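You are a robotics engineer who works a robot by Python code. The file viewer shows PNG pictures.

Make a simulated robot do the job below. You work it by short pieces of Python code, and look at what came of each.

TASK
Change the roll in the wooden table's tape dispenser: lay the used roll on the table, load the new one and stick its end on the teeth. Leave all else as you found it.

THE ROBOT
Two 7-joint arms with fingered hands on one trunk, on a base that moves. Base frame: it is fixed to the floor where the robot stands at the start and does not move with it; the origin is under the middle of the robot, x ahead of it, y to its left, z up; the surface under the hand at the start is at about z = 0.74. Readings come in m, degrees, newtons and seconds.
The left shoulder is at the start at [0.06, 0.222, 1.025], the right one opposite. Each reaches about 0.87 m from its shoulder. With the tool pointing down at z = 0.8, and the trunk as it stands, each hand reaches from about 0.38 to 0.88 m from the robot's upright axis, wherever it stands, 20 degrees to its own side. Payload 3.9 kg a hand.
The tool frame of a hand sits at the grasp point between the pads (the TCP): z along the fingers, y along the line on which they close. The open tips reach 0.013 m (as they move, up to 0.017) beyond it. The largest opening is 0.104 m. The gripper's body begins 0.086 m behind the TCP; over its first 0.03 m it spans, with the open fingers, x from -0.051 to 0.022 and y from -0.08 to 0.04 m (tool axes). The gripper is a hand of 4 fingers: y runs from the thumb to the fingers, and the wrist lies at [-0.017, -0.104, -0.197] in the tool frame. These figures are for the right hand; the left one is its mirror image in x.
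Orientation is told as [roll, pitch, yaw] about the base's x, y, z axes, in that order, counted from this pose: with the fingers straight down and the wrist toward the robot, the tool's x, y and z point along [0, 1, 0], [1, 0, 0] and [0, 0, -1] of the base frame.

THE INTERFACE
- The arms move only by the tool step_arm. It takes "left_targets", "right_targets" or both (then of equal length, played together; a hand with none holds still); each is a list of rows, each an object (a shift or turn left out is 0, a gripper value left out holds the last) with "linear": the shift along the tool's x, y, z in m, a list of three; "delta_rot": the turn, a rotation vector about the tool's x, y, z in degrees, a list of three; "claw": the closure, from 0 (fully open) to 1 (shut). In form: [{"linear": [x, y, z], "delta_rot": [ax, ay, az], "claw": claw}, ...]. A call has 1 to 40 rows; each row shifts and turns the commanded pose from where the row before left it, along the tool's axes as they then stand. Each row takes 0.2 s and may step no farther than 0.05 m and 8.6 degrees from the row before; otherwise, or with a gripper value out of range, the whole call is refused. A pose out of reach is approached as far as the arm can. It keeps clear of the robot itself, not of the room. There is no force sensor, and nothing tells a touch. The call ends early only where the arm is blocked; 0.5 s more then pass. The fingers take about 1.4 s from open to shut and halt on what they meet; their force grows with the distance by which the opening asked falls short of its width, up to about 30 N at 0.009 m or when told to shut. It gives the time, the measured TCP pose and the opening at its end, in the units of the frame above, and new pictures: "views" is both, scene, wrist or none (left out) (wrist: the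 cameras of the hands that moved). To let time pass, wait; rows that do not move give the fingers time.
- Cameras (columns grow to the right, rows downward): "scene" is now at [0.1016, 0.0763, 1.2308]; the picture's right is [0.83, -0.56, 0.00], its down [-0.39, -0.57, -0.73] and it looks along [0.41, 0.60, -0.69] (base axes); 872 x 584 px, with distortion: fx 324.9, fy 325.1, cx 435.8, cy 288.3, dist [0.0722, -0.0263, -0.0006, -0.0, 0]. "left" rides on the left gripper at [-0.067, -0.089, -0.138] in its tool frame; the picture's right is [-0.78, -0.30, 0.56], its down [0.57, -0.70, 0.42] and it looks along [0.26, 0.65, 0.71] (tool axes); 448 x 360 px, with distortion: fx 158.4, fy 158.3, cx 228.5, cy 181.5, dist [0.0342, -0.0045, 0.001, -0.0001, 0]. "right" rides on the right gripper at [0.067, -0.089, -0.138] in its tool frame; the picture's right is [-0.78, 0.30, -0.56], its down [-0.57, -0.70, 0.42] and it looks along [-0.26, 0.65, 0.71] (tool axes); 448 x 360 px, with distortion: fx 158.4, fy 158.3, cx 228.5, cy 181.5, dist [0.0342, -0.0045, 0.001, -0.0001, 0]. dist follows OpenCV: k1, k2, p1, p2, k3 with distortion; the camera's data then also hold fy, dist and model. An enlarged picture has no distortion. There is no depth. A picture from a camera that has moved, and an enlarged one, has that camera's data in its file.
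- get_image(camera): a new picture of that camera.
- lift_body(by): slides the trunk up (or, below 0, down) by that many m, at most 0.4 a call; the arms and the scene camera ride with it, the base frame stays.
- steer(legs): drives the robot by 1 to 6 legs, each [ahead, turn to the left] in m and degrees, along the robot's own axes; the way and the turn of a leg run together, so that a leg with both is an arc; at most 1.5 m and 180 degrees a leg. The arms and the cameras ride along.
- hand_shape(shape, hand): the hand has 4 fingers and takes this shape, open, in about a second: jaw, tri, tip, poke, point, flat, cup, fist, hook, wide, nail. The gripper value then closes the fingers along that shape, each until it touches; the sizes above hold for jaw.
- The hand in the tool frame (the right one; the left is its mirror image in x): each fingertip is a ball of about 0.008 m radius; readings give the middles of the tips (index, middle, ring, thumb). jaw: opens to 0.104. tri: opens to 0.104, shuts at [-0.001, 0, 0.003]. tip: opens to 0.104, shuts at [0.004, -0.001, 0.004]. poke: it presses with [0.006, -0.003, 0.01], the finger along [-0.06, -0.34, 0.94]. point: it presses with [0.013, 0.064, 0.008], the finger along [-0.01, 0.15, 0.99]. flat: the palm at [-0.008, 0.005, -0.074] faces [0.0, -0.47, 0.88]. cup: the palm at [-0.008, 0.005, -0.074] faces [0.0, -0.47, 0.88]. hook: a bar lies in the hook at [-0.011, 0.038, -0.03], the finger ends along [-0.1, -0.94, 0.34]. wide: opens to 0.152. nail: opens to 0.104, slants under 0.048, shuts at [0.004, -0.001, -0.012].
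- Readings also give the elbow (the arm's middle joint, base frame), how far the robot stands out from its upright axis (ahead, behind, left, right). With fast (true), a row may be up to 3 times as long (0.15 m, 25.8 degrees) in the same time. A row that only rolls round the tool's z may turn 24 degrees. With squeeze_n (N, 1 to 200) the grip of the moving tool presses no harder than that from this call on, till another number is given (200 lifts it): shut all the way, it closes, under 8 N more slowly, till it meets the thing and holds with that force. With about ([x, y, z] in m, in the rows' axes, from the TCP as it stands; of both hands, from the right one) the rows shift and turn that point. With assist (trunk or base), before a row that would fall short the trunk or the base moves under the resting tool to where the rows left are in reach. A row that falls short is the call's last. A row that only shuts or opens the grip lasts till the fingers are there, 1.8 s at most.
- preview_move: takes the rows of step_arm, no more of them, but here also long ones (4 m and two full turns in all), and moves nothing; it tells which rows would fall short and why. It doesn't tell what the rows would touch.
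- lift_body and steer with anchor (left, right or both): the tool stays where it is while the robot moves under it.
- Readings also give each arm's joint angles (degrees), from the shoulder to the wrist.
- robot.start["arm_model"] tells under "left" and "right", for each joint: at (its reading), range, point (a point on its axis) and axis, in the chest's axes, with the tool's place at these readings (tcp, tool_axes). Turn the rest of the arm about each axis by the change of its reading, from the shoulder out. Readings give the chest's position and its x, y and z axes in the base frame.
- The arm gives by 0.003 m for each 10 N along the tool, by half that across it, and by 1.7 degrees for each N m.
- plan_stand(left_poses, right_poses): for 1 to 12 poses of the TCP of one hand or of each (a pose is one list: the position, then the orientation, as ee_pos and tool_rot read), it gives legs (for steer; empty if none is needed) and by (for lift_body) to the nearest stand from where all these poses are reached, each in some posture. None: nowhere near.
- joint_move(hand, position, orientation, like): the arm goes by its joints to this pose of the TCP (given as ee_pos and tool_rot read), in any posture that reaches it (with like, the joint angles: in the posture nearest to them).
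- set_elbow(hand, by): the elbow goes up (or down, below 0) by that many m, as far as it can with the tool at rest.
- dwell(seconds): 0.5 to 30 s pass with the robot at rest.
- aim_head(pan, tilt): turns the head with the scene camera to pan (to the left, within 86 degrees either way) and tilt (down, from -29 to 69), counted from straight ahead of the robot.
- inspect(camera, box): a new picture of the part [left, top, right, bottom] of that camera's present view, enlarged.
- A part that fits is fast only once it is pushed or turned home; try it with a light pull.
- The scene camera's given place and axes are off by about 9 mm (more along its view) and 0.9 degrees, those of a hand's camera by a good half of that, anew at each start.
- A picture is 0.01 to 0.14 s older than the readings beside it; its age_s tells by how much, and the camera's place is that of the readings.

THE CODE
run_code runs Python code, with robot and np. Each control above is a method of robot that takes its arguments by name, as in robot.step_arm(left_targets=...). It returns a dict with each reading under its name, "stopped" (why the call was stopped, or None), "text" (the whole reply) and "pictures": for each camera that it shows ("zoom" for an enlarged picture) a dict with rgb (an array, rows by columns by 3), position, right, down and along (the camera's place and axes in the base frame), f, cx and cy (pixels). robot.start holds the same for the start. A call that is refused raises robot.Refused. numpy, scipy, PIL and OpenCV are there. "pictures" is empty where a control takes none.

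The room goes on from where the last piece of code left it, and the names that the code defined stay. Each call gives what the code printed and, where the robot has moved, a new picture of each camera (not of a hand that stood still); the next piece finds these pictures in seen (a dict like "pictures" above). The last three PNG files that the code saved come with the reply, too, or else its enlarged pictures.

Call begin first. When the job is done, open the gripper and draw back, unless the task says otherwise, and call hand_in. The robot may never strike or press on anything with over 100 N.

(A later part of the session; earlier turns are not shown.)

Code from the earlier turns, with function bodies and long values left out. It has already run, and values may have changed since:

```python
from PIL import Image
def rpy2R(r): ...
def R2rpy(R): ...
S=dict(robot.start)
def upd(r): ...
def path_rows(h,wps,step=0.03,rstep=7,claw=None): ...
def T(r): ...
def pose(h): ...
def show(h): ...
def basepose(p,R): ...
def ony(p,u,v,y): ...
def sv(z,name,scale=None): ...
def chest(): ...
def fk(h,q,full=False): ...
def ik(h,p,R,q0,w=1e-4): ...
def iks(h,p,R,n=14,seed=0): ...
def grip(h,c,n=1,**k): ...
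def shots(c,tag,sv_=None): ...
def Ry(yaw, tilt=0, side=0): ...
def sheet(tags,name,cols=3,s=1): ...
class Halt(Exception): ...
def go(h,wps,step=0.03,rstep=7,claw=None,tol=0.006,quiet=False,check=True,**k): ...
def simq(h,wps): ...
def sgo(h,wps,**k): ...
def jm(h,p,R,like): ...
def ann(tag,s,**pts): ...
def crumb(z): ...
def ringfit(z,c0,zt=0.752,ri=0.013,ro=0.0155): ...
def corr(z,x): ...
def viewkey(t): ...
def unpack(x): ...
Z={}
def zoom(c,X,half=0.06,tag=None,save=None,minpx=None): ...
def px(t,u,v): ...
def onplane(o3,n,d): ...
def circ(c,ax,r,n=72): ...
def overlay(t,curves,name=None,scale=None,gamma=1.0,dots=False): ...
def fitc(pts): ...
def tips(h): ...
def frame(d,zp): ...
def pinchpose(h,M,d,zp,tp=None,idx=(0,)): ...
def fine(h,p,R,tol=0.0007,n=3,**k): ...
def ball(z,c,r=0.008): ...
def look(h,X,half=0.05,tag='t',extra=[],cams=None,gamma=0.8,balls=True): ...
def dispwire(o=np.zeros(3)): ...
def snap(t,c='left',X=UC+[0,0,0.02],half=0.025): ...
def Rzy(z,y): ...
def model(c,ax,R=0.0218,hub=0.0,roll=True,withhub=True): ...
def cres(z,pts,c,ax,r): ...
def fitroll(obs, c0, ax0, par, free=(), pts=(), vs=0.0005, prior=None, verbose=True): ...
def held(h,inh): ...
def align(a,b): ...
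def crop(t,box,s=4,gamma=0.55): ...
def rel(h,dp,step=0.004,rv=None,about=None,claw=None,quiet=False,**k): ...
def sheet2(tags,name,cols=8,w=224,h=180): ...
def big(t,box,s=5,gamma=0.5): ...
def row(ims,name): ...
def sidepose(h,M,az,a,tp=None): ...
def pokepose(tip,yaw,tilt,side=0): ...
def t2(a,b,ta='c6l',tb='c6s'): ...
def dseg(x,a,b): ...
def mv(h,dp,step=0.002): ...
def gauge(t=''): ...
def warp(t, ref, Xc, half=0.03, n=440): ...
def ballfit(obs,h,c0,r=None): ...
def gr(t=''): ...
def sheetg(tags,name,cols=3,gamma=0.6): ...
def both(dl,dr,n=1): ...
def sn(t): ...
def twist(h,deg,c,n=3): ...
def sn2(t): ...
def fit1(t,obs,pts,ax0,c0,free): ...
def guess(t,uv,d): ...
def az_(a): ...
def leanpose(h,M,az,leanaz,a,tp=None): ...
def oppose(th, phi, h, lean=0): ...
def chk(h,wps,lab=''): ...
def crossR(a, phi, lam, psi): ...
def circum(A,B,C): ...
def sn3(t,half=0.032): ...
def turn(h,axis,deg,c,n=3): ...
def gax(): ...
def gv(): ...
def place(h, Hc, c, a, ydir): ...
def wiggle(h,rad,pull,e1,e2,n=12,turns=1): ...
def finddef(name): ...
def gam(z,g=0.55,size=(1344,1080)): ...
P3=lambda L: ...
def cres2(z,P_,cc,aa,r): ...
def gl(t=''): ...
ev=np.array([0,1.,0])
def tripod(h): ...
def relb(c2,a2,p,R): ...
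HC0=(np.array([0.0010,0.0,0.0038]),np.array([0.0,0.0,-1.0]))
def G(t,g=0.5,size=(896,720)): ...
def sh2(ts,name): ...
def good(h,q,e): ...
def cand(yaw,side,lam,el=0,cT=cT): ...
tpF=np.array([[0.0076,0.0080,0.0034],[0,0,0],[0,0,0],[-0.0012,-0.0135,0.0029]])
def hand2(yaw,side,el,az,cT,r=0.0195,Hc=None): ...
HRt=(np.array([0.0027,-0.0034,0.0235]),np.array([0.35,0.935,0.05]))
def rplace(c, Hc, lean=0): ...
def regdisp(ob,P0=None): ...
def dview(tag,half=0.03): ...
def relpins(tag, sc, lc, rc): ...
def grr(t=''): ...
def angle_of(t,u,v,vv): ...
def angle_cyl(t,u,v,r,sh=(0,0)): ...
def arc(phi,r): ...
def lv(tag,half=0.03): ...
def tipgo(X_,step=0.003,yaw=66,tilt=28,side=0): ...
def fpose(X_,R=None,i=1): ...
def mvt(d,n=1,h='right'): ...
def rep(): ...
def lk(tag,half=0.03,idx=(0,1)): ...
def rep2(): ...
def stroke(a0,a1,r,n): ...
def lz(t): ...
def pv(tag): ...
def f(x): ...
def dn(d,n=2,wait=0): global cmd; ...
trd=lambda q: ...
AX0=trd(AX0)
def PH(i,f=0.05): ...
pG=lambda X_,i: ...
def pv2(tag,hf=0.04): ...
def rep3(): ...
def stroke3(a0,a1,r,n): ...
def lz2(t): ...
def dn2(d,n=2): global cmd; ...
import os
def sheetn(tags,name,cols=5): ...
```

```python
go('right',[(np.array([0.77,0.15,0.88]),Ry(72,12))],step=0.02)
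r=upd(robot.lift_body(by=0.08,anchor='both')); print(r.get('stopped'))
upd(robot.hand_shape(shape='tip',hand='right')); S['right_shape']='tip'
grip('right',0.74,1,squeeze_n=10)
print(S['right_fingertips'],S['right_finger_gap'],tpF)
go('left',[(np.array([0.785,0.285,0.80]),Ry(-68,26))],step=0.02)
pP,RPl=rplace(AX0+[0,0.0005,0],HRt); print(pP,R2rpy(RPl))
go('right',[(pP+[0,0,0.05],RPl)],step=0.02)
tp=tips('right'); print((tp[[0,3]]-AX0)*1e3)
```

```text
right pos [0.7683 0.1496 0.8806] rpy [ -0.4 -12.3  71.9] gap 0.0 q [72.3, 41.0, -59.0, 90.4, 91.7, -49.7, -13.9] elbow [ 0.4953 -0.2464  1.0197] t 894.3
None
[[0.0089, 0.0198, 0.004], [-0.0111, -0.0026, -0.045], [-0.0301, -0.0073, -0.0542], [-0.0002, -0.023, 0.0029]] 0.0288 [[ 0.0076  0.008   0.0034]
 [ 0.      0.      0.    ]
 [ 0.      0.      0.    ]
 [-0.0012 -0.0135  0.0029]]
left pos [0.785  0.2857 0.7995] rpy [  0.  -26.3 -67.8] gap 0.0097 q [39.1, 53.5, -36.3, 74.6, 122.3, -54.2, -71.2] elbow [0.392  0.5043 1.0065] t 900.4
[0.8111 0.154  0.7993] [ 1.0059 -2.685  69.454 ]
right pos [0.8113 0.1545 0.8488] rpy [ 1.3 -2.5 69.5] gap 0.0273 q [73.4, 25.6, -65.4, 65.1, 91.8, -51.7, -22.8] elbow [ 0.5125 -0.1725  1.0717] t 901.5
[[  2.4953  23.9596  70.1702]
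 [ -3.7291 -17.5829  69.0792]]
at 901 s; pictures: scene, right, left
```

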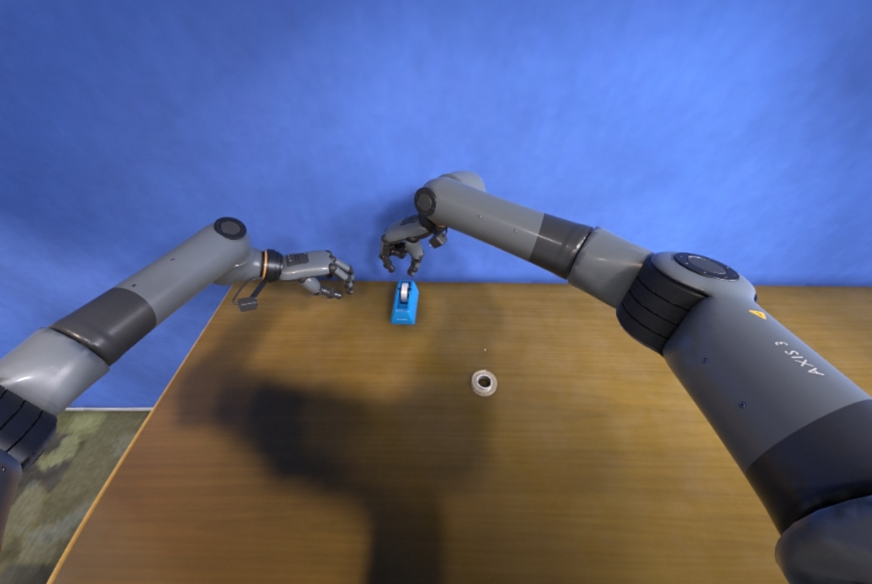

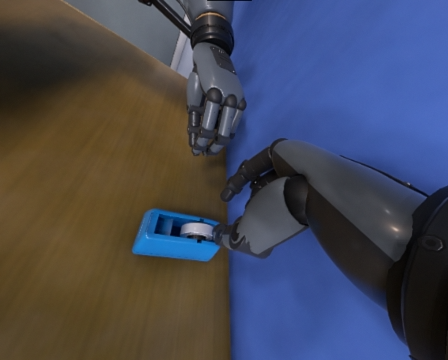

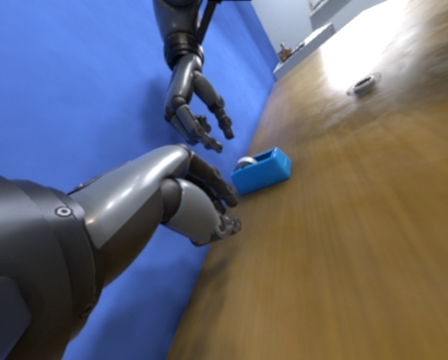

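```python
grip('right',0.81,1,squeeze_n=10)
fine('right',pP+[0,0,0.012],RPl,step=0.01)
tp=tips('right'); print((tp[[0,3]]-AX0)*1e3,S['right_finger_gap'])
look('right',AX0+[0,0,0.022],0.03,'x0',extra=[(circ(AX0+s*0.006*ev,ev,0.0222),(255,0,0)) for s in(-1,1)],cams=['right','left','scene'],gamma=0.6)
```

```text
right pos [0.8114 0.1533 0.8118] rpy [ 1.2 -2.6 69.4] gap 0.0177 q [70.6, 23.2, -65.9, 61.9, 90.7, -49.4, -25.6] elbow [ 0.506  -0.1652  1.052 ] t 904.7
[[  2.2158  19.6173  33.0341]
 [ -3.0021 -16.7844  32.4388]] 0.0177
at 905 s; pictures: scene, right, a.png, b.png, c.png
```

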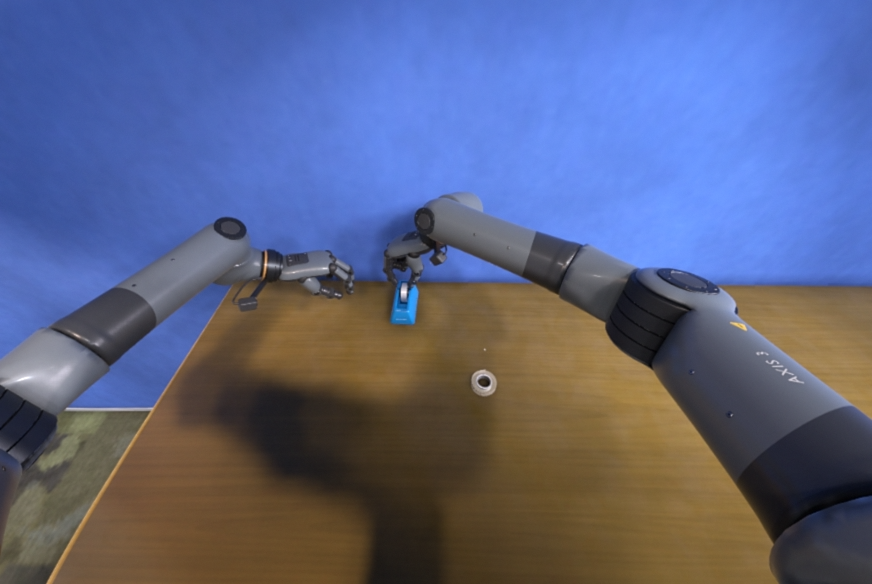

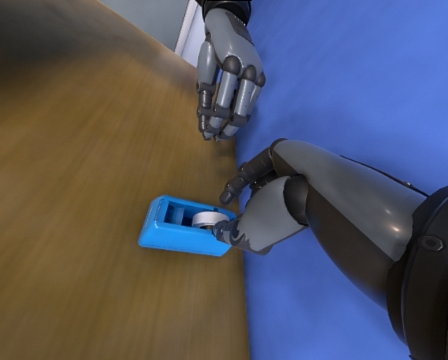

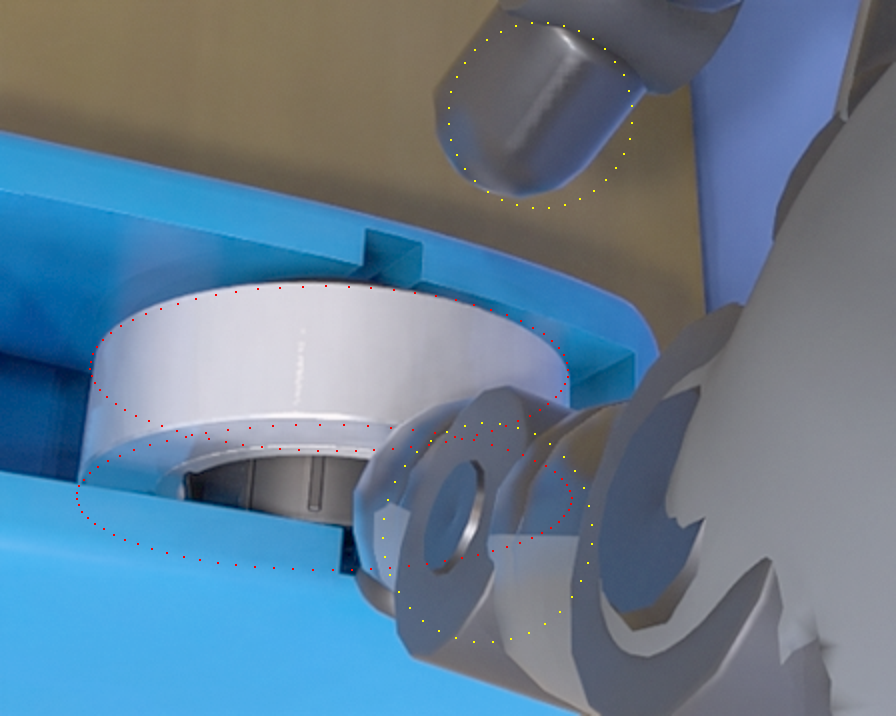

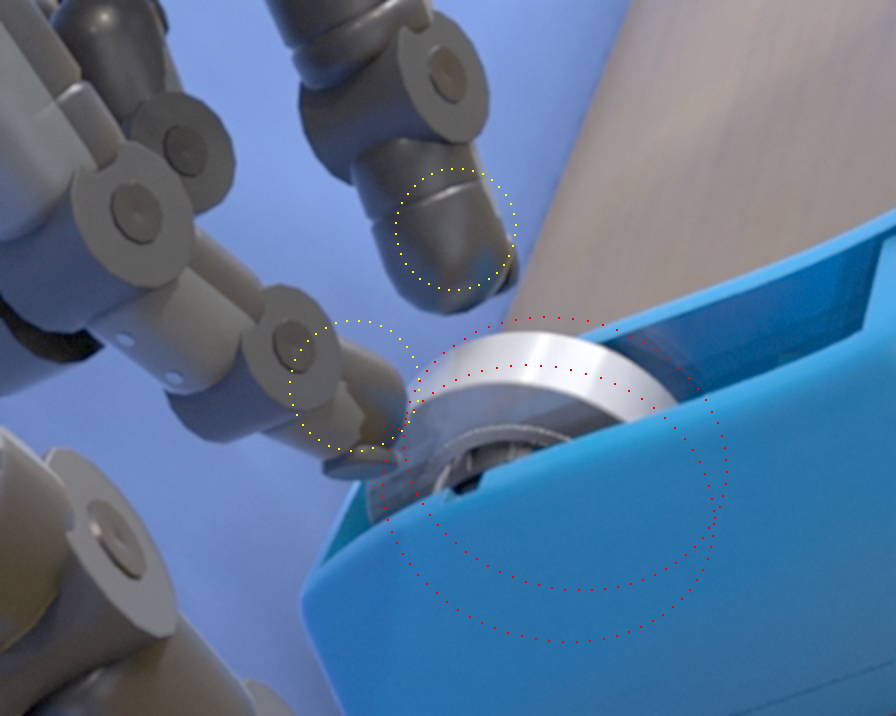

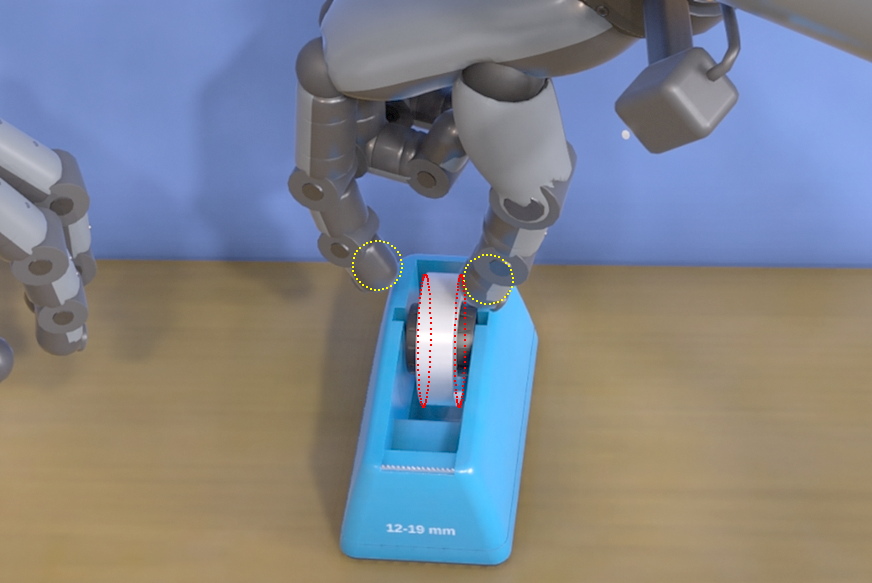

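```python
mvt([0.0008,-0.0005,-0.0125],6); show('right'); print((tips('right')[[0,3]]-AX0)*1e3)
grip('right',1.0,1,squeeze_n=11); show('right'); print((tips('right')[[0,3]]-AX0)*1e3)
look('right',AX0+[0,0,0.018],0.03,'x1',cams=['right','left','scene'],gamma=0.6,balls=False)
```

```text
right pos [0.8117 0.1529 0.8028] rpy [ 1.1 -2.4 69.3] gap 0.0177 q [70.5, 22.2, -67.1, 59.9, 91.8, -48.2, -27.1] elbow [ 0.5082 -0.1571  1.0561] t 906.4
[[  2.5294  19.1932  23.9608]
 [ -1.8432 -16.432   22.5361]]
right pos [0.8113 0.1526 0.8025] rpy [ 1.1 -2.4 69.3] gap 0.0068 q [70.5, 22.3, -67.2, 60.0, 91.7, -48.2, -27.0] elbow [ 0.5085 -0.1611  1.0527] t 907.7
[[ -1.105   11.7665  24.1449]
 [  0.6358 -11.6506  23.4626]]
at 908 s; pictures: scene, right, a.png, b.png, c.png
```

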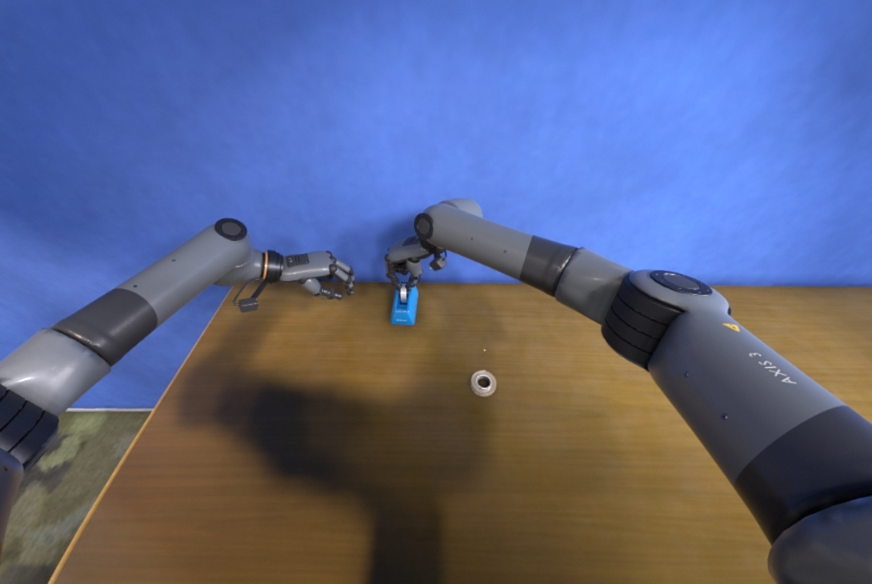

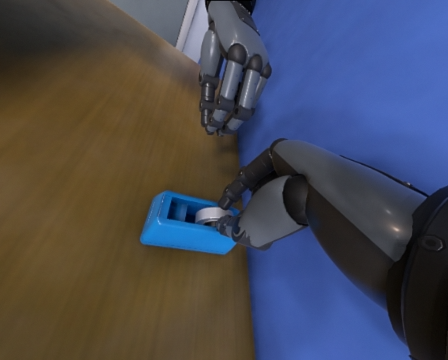

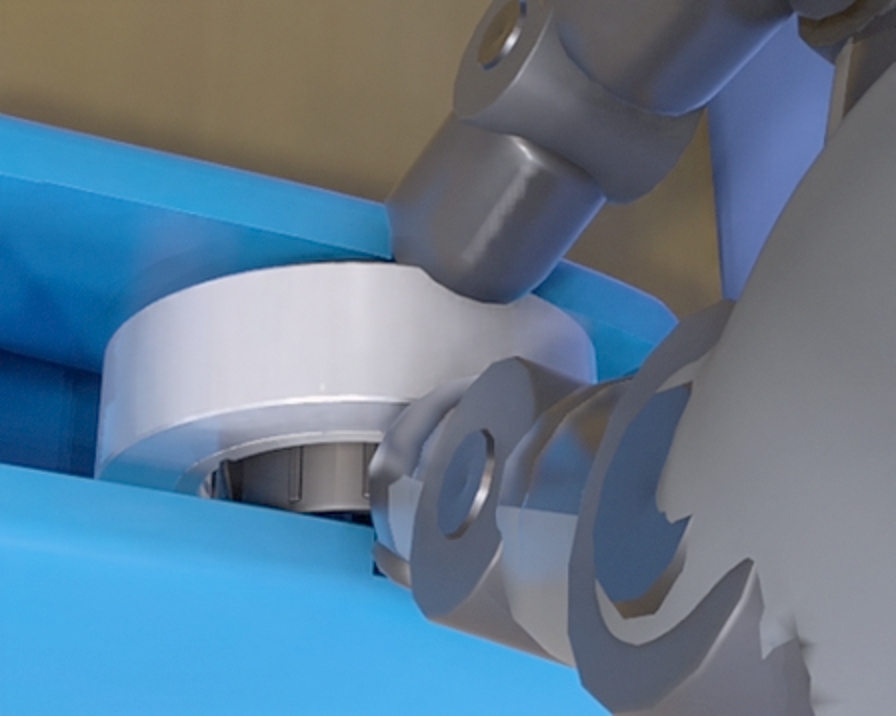

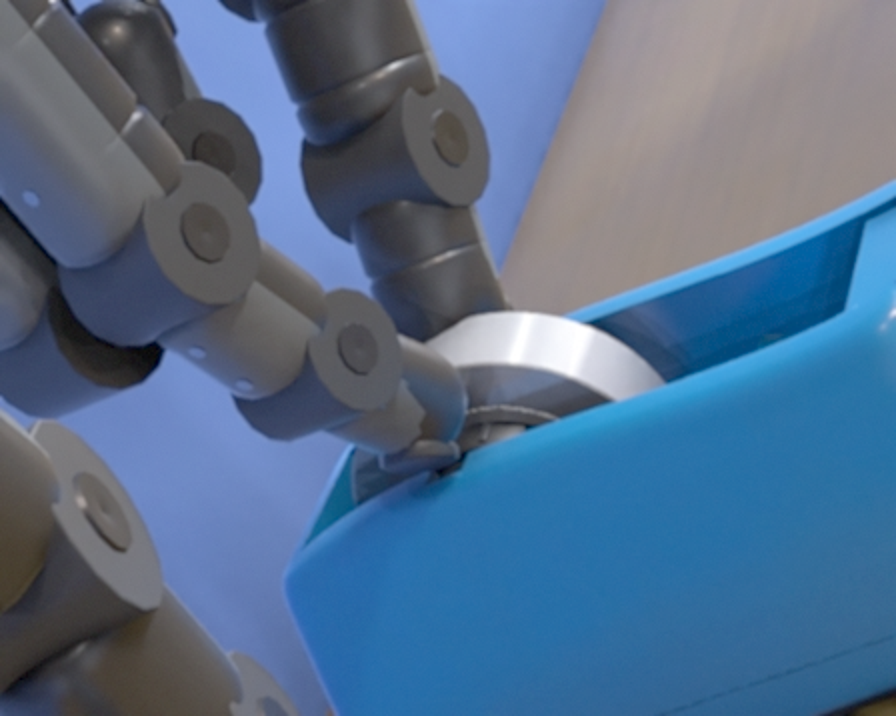

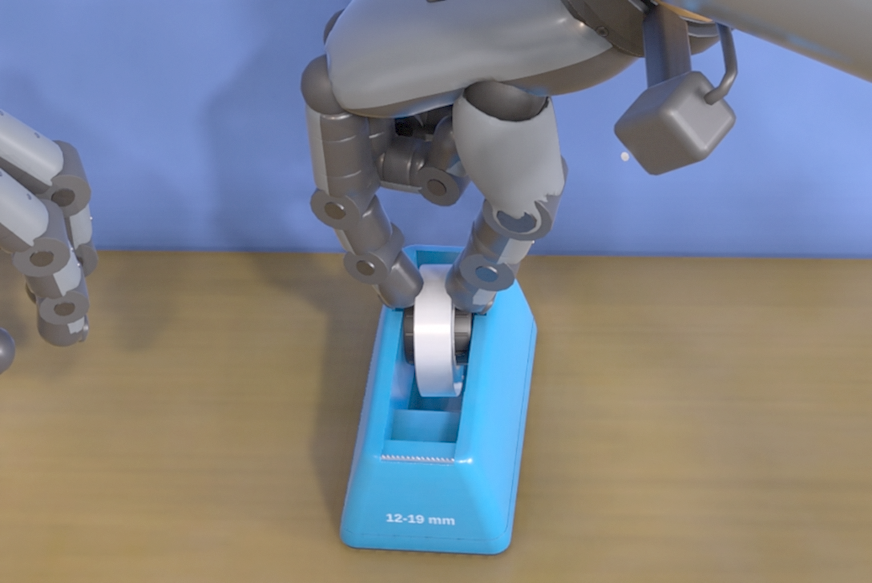

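```python
mvt([0,0,0.012],6); show('right'); print(S['right_fingertips'][0],S['right_fingertips'][3])
upd(robot.dwell(seconds=2.0)); print(S['right_finger_gap'])
look('right',AX0+[0,0,0.022],0.03,'x2',cams=['right','left','scene'],gamma=0.6,balls=False)
```

```text
right pos [0.8112 0.1525 0.8103] rpy [ 1.3 -2.5 69.3] gap 0.0081 q [70.9, 23.3, -66.8, 61.7, 91.5, -48.8, -25.8] elbow [ 0.5042 -0.1663  1.058 ] t 909.4
[0.0088, 0.0089, 0.0032] [-0.0017, -0.0118, 0.0022]
0.0074
at 911 s; pictures: scene, right, a.png, b.png, c.png
```

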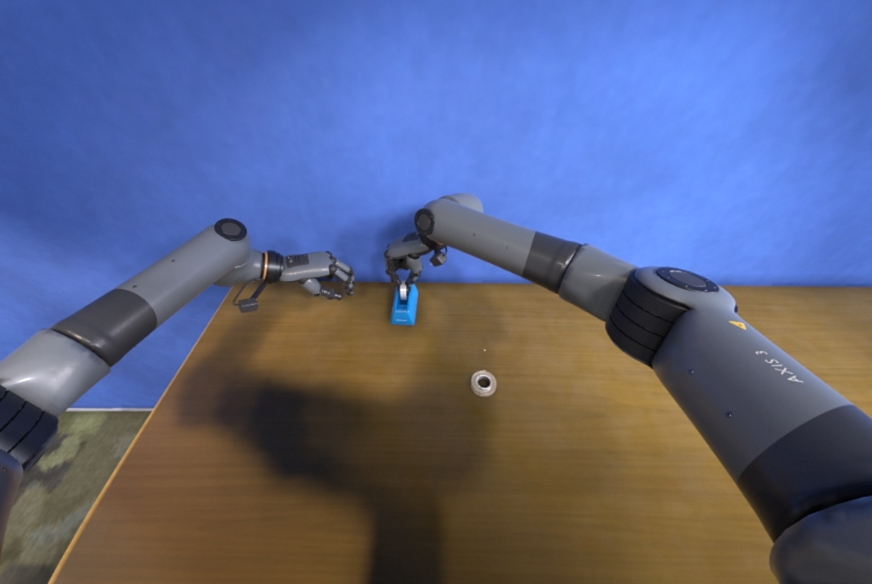

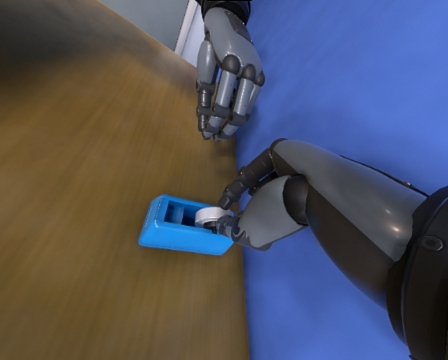

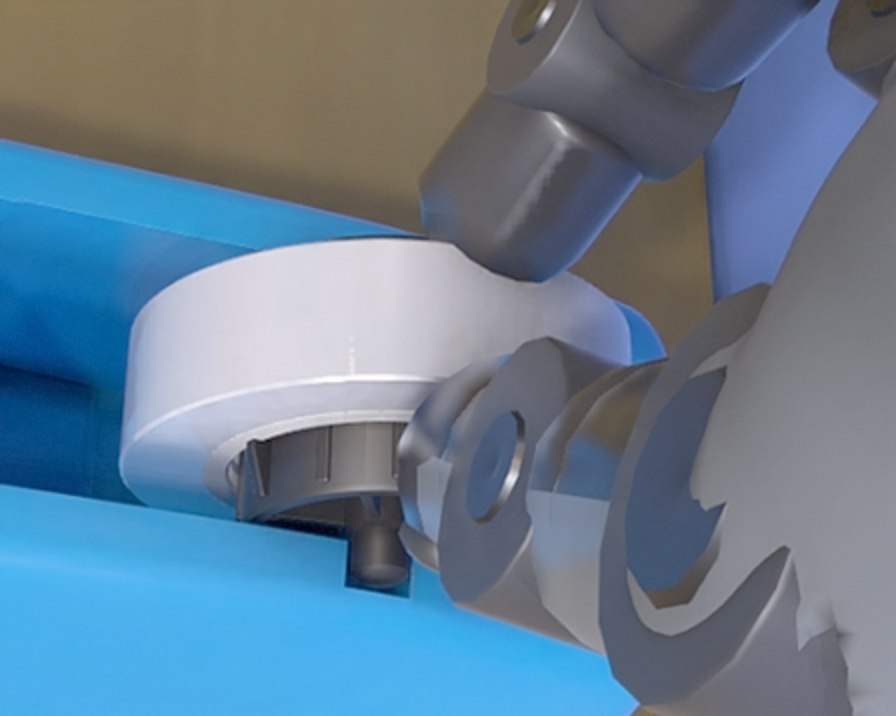

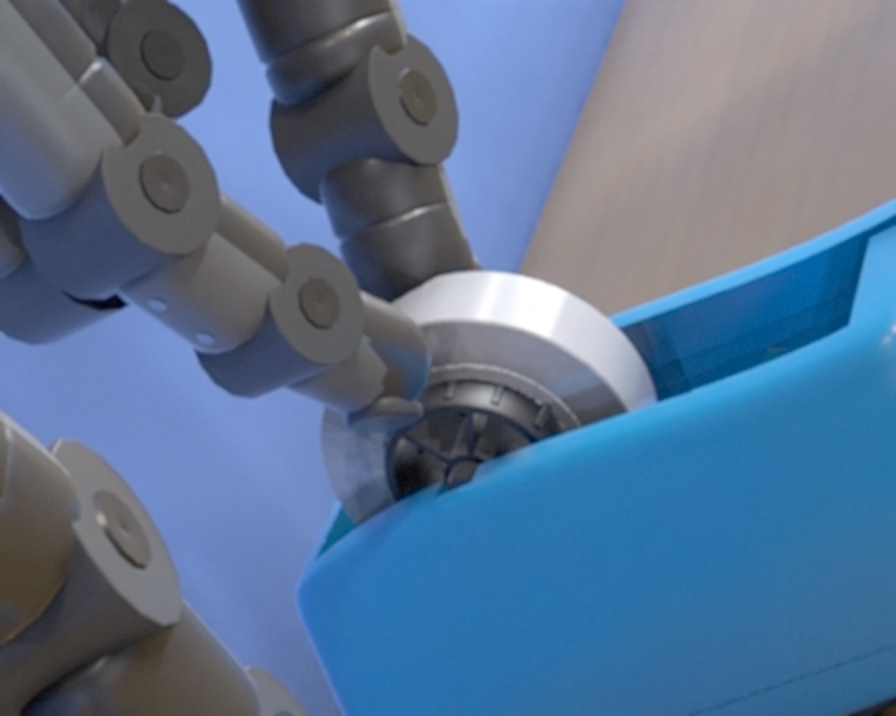

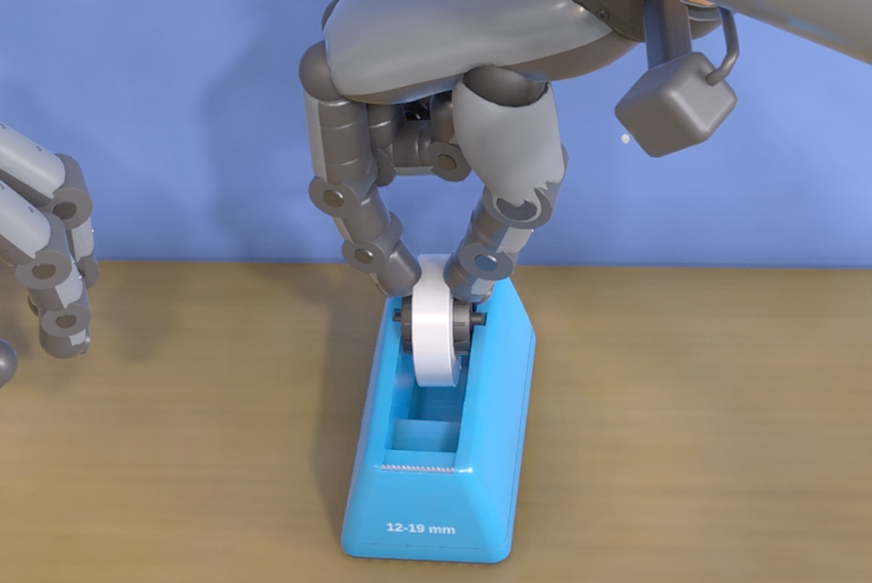

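```python
mvt([0,0,0.04],8)
cT=np.array([0.66,0.06,0.85])
a,e,pL,RL,pR,RR=hand2(15,55,-20,115,cT,0.022,HC0); print(a,e,pL,R2rpy(RL),pR,R2rpy(RR))
p,R=pose('right')
chk('right',[(p+[-0.06,-0.04,0.02],R),(pR,RR)],'R')
pl,Rl=pose('left')
chk('left',[(np.array([0.72,0.26,0.87]),Ry(-50,20)),(pL+a*0.08,RL),(pL,RL)],'L')
```

```text
[-0.0225  0.842   0.539 ] [-0.0038 -0.5392  0.8422] [0.6603 0.0627 0.8528] [-55.  20.  15.] [0.6639 0.0476 0.8719] [ 13.3326 -31.4184  65.2123]
R right [ 35.  61. -43. 113. 115. -34. -39.] err 0.0001 elb [ 0.37 -0.37  1.02] maxflex 113.0 min|q6| 34.0
L left [ 17.  36. -42. 123.  25. -57. 105.] err 0.0 elb [0.32 0.45 0.9 ] maxflex 131.0 min|q6| 28.0
at 913 s; pictures: scene, right
```

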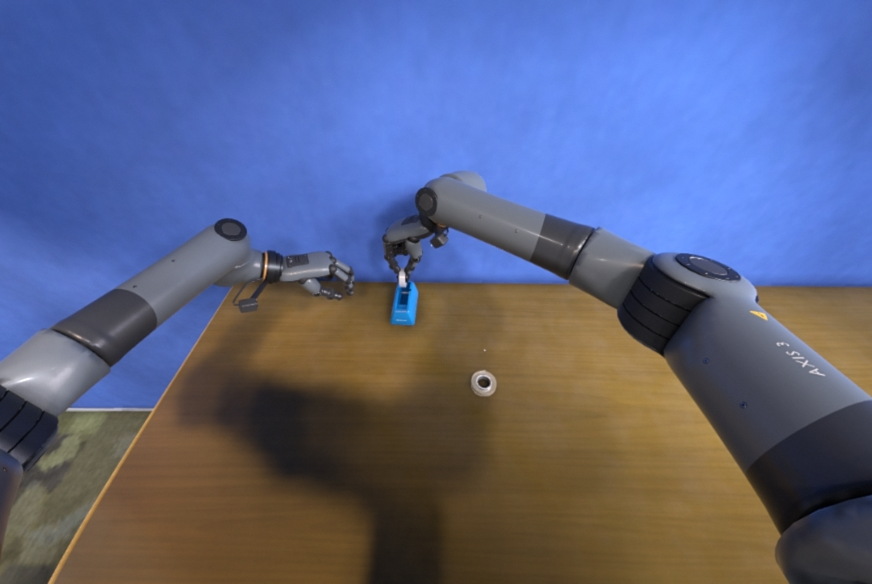

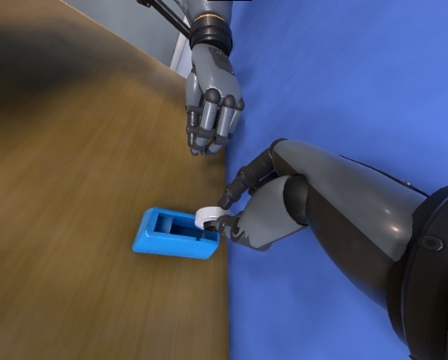

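```python
p,R=pose('right')
go('right',[(p+[-0.06,-0.04,0.02],R),(pR,RR)],step=0.015,rstep=4)
go('left',[(np.array([0.72,0.27,0.87]),Ry(-50,20)),(np.array([0.68,0.20,0.90]),Ry(-10,0)),(pL+a*0.07,RL)],step=0.025)
grip('left',0.40,1,squeeze_n=14)
print(S['left_fingertips'],S['left_finger_gap'],S['right_finger_gap'])
for c,nm in (('right','a.png'),('left','b.png'),('scene','c.png')):
    zoom(c,cT,0.035,'hv0'+c[0]); overlay('hv0'+c[0],model(cT,a,0.0222,hub=-0.001),nm,gamma=0.6)
```

```text
right pos [0.6626 0.0457 0.8701] rpy [ 12.8 -31.4  65.5] gap 0.0074 q [35.7, 62.0, -43.7, 113.2, 116.5, -33.5, -40.4] elbow [ 0.3666 -0.3694  1.0232] t 916.3
left pos [0.6574 0.1228 0.8894] rpy [-54.5  19.8  15.1] gap 0.0097 q [20.3, 55.9, -40.3, 131.3, 36.9, -51.3, 110.1] elbow [0.3153 0.5277 0.9686] t 921.5
[[-0.0105, 0.0397, 0.0045], [0.0109, 0.0387, 0.0043], [0.03, -0.0078, -0.0545], [0.0001, -0.04, 0.0032]] 0.0607 0.0074
at 923 s; pictures: scene, right, left, a.png, b.png, c.png
```

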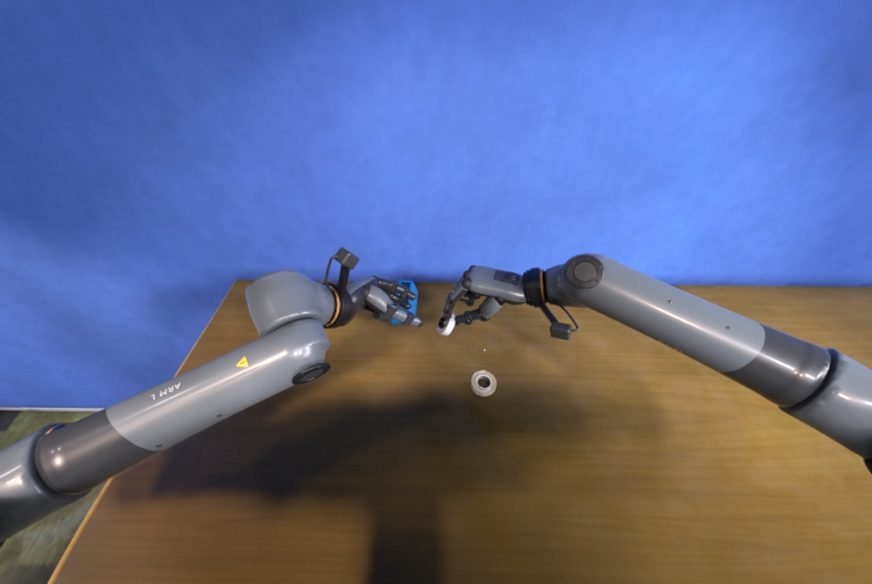

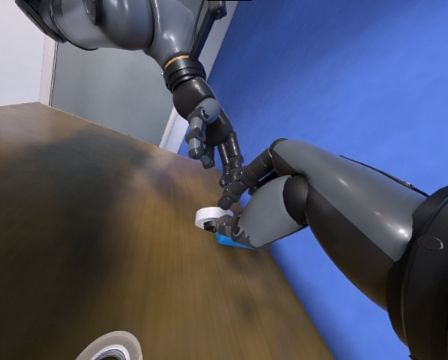

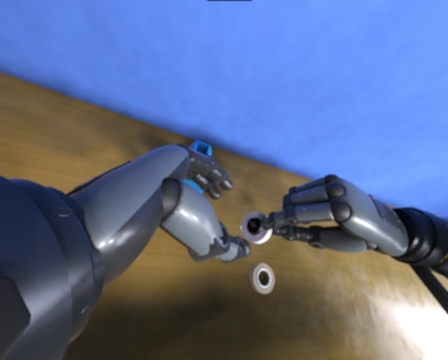

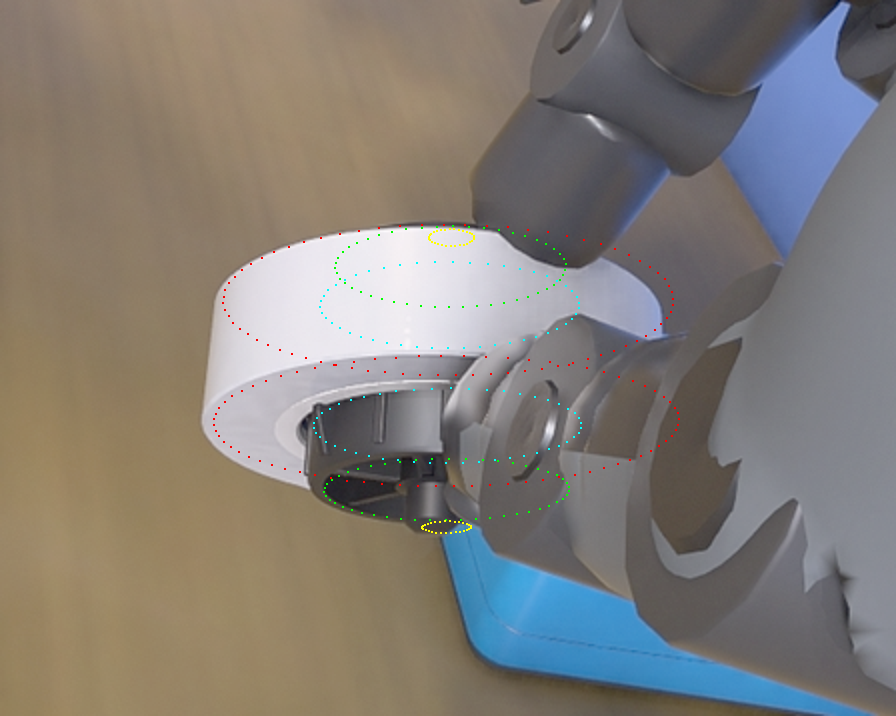

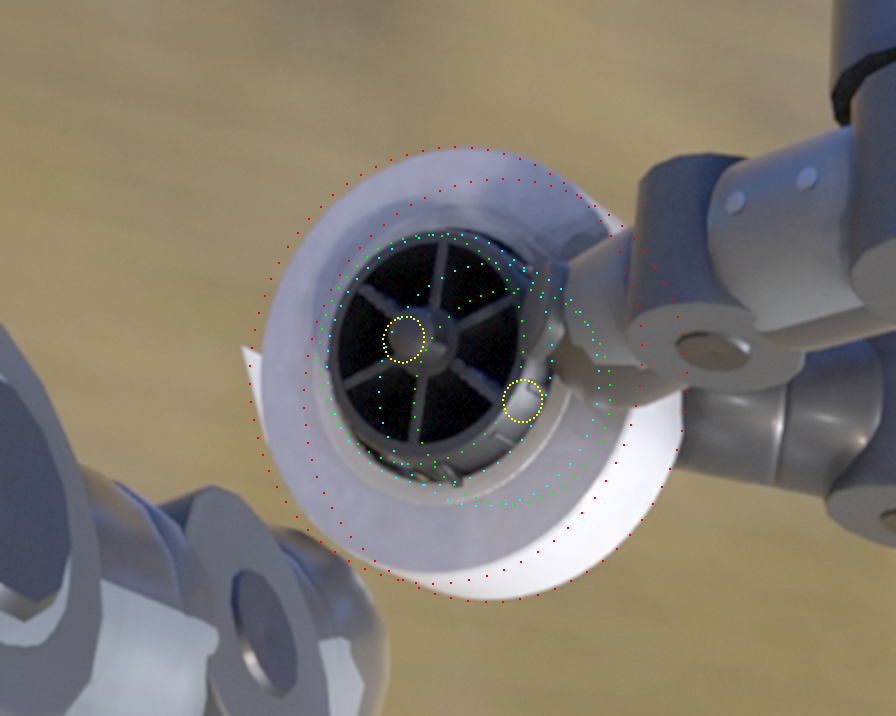

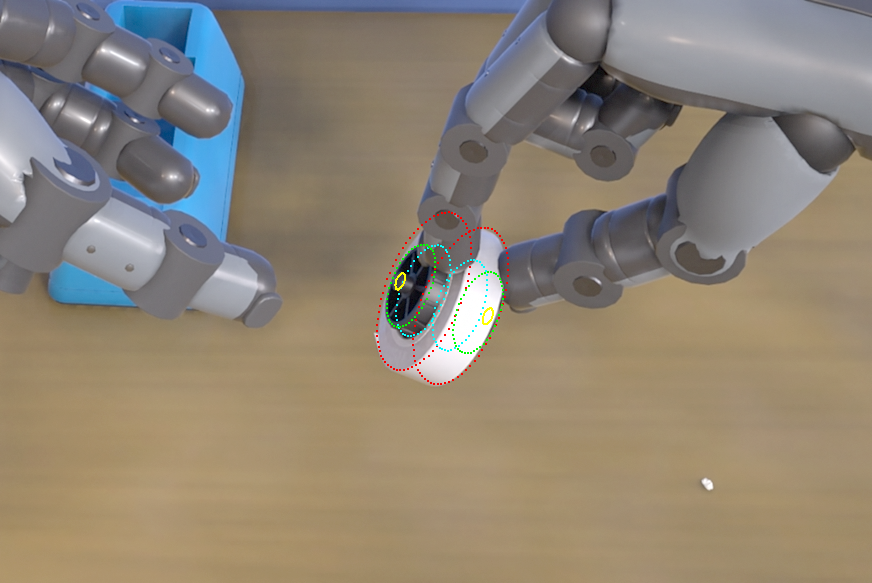

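```python
go('left',[(pL+a*0.02,RL)],step=0.015,quiet=True)
fine('left',pL,RL,step=0.005)
def vw3(tag,c0=None,half=0.035,ax=None,mdl=True,h='left'):
    c0=cT if c0 is None else c0
    for c,nm in (('right','a.png'),('left','b.png'),('scene','c.png')):
        z=zoom(c,c0,half,tag+c[0]); tp=tips(h)
        overlay(z,([(ball(z,tp[i]),(255,255,0)) for i in (0,1,3)]+model(c0,a if ax is None else ax,0.0222,withhub=False)) if mdl else [],nm,gamma=0.6)
vw3('hv1')
```

```text
left pos [0.6611 0.0646 0.8525] rpy [-54.9  19.9  15. ] gap 0.0611 q [22.2, 43.5, -48.1, 123.8, 25.4, -52.7, 112.5] elbow [0.3361 0.477  0.9241] t 926.4
at 926 s; pictures: scene, left, a.png, b.png, c.png
```

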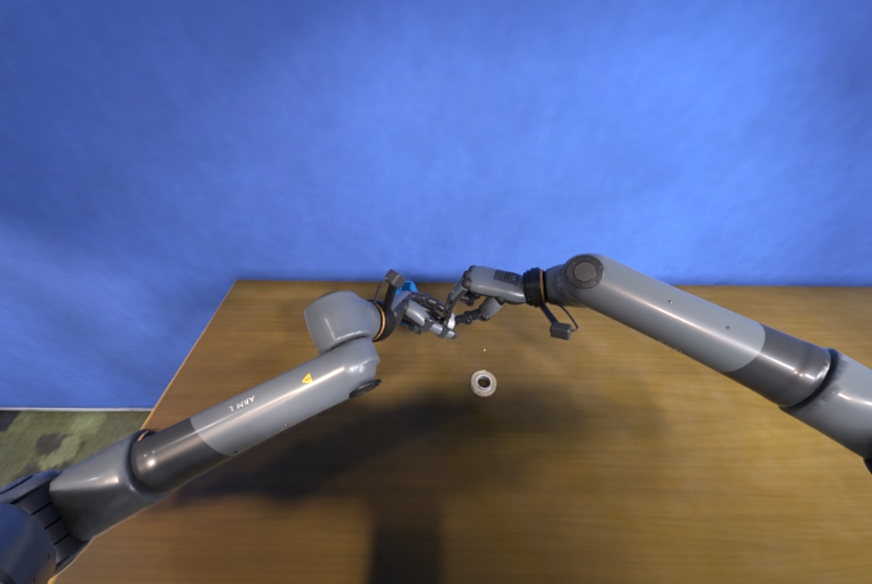

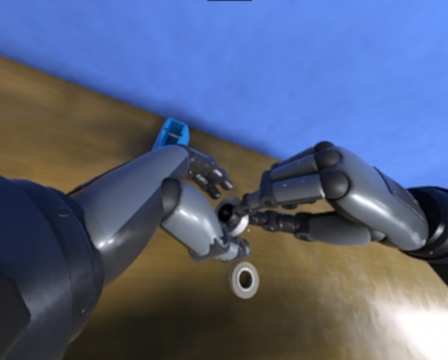

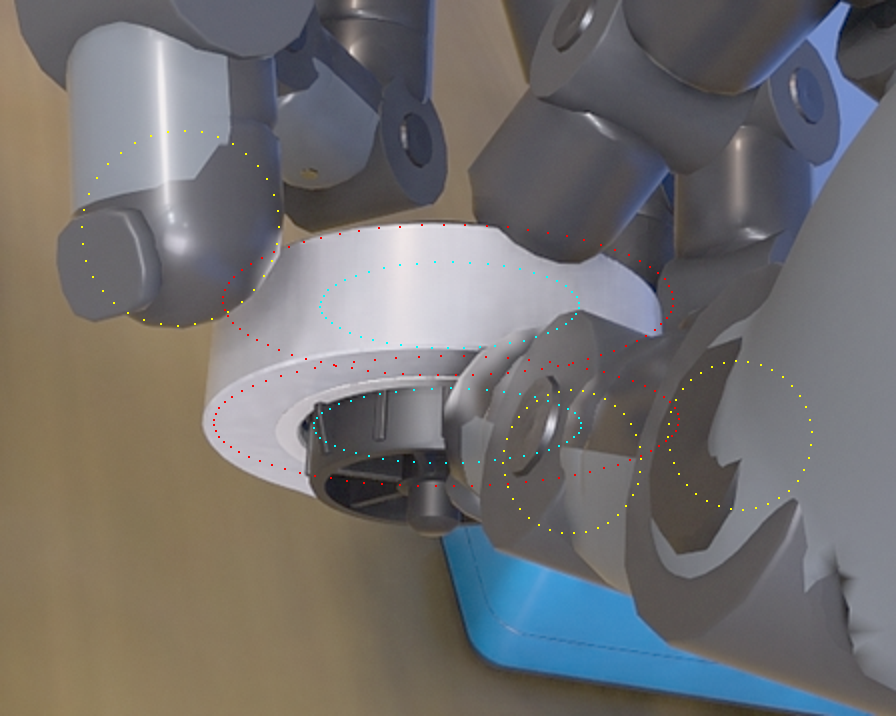

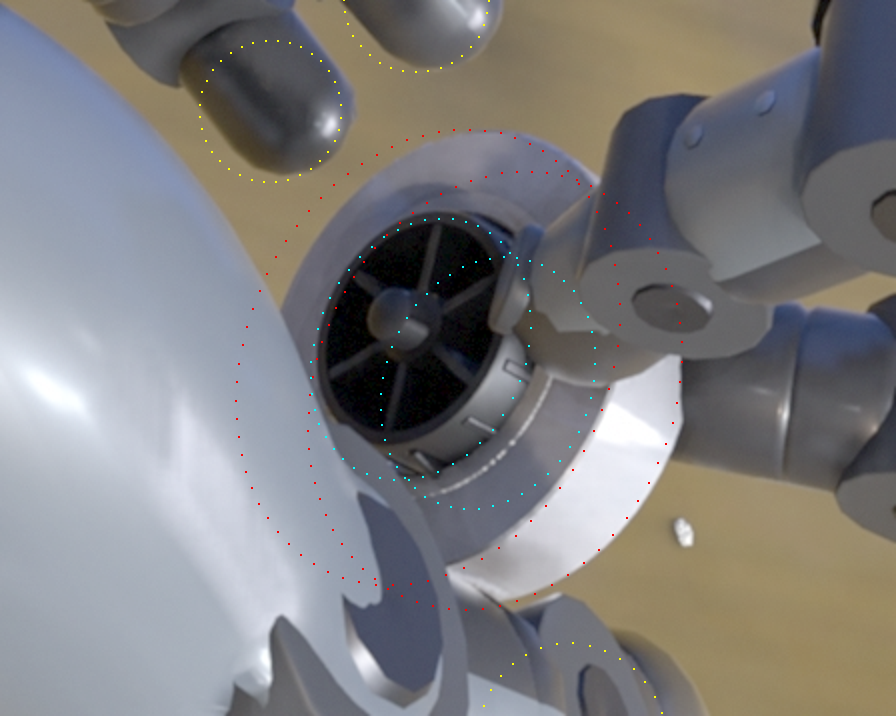

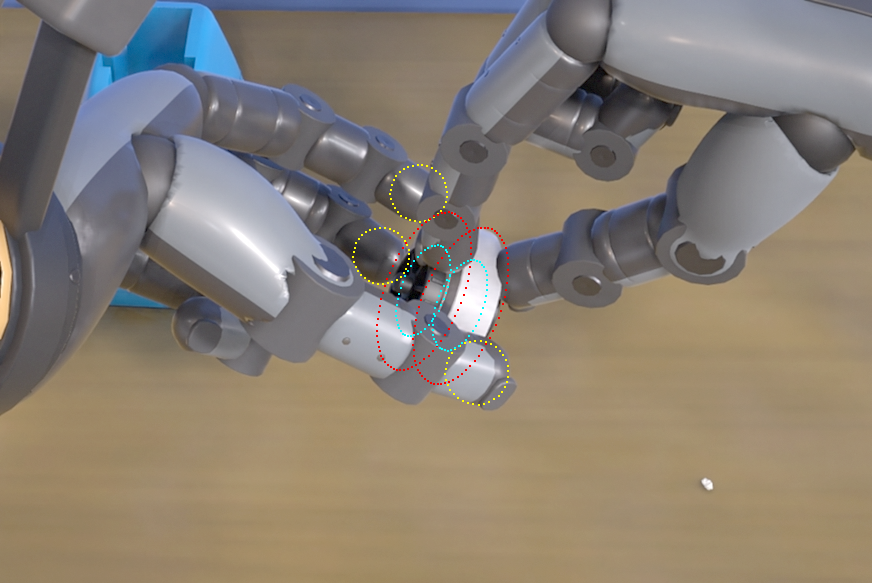

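```python
grip('left',1.0,1,squeeze_n=14); print(S['left_fingertips'],S['left_finger_gap'],S['right_finger_gap'])
vw3('hv2')
```

```text
[[-0.0089, 0.026, 0.0043], [0.011, 0.0244, 0.0035], [0.0303, -0.008, -0.0599], [-0.0005, -0.0279, 0.0031]] 0.0355 0.0069
at 928 s; pictures: scene, left, a.png, b.png, c.png
```

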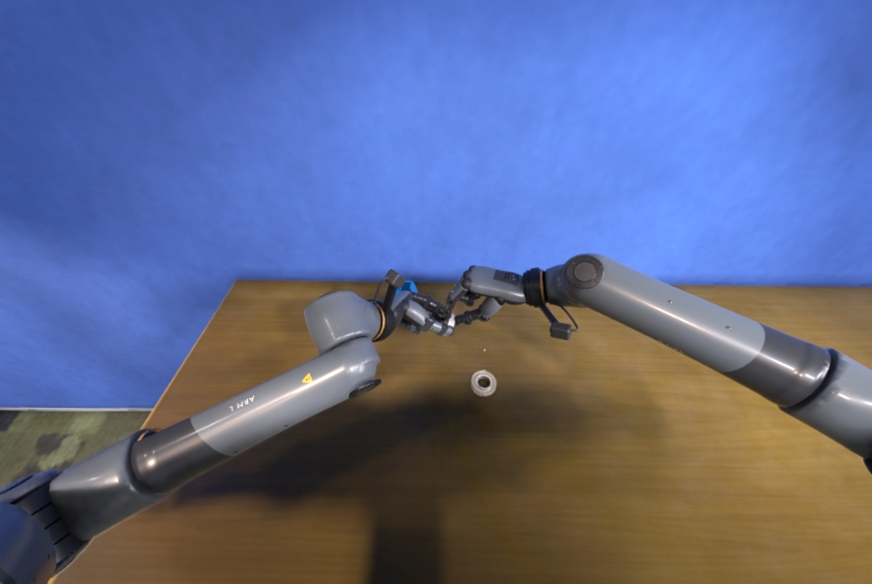

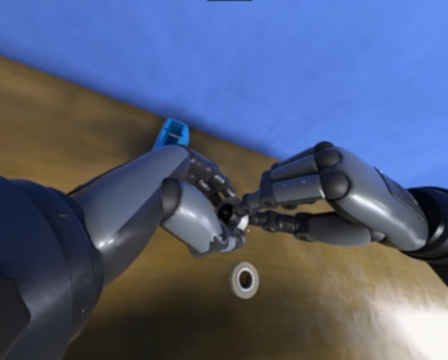

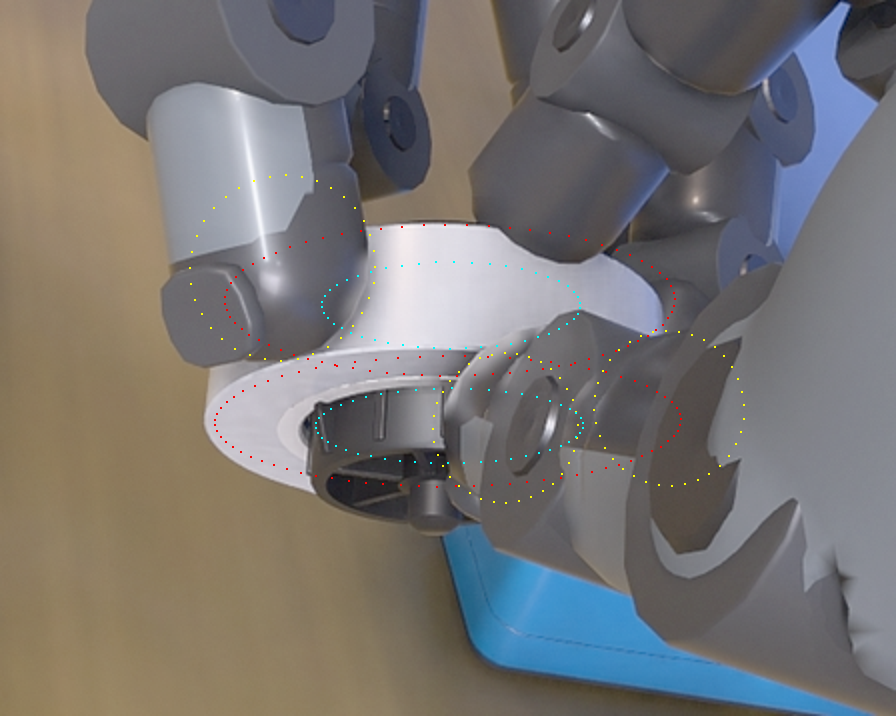

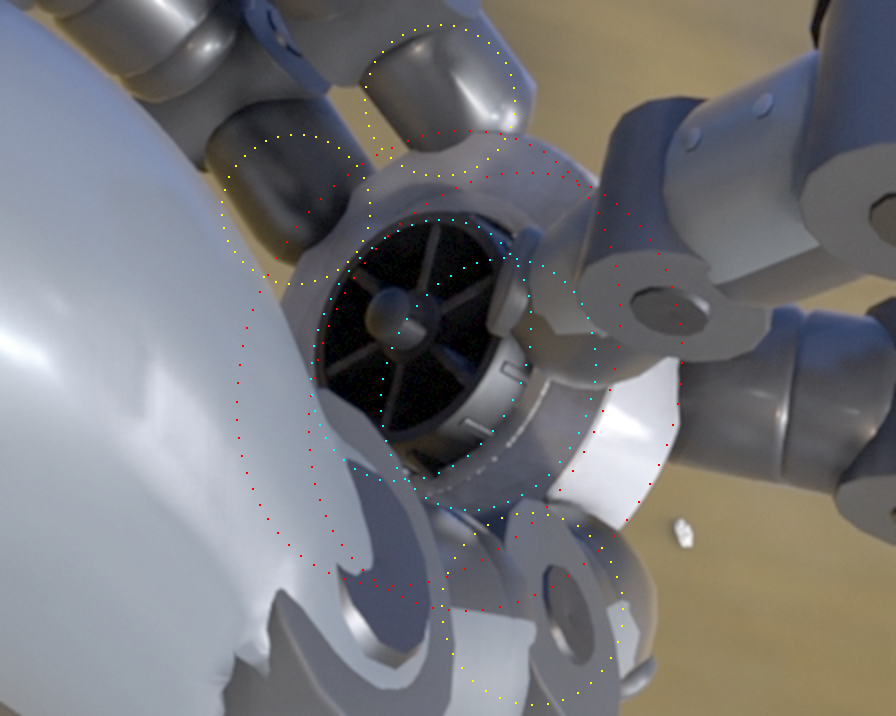

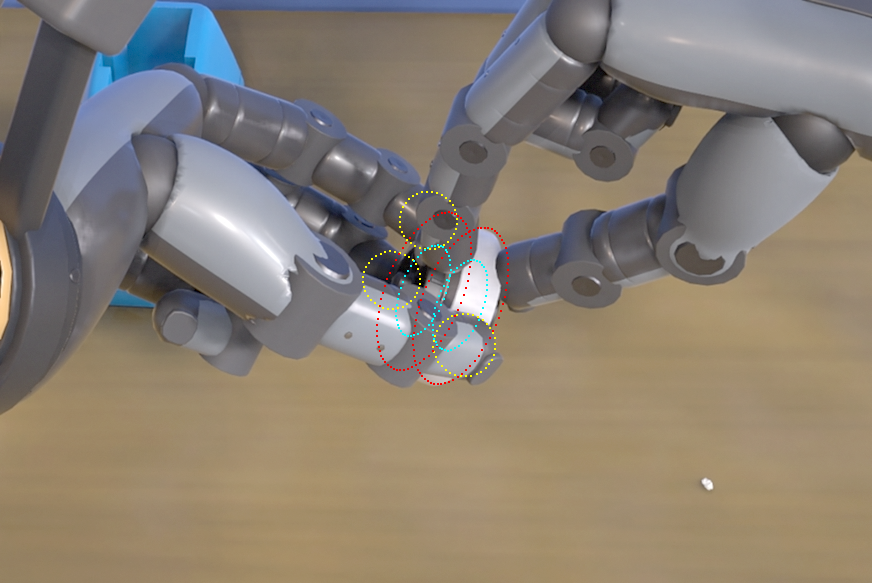

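```python
grip('right',0.78,1); print(S['left_finger_gap'],S['right_finger_gap'])
rel('right',e*0.035-a*0.004,step=0.007)
vw3('hv3',mdl=False)
```

```text
0.0356 0.0214
right pos [0.6622 0.0251 0.8972] rpy [ 13.  -31.3  65.6] gap 0.0214 q [34.8, 65.6, -39.1, 114.8, 119.9, -36.5, -40.2] elbow [ 0.3599 -0.3794  1.0369] t 931.3
at 931 s; pictures: scene, right, a.png, b.png, c.png
```

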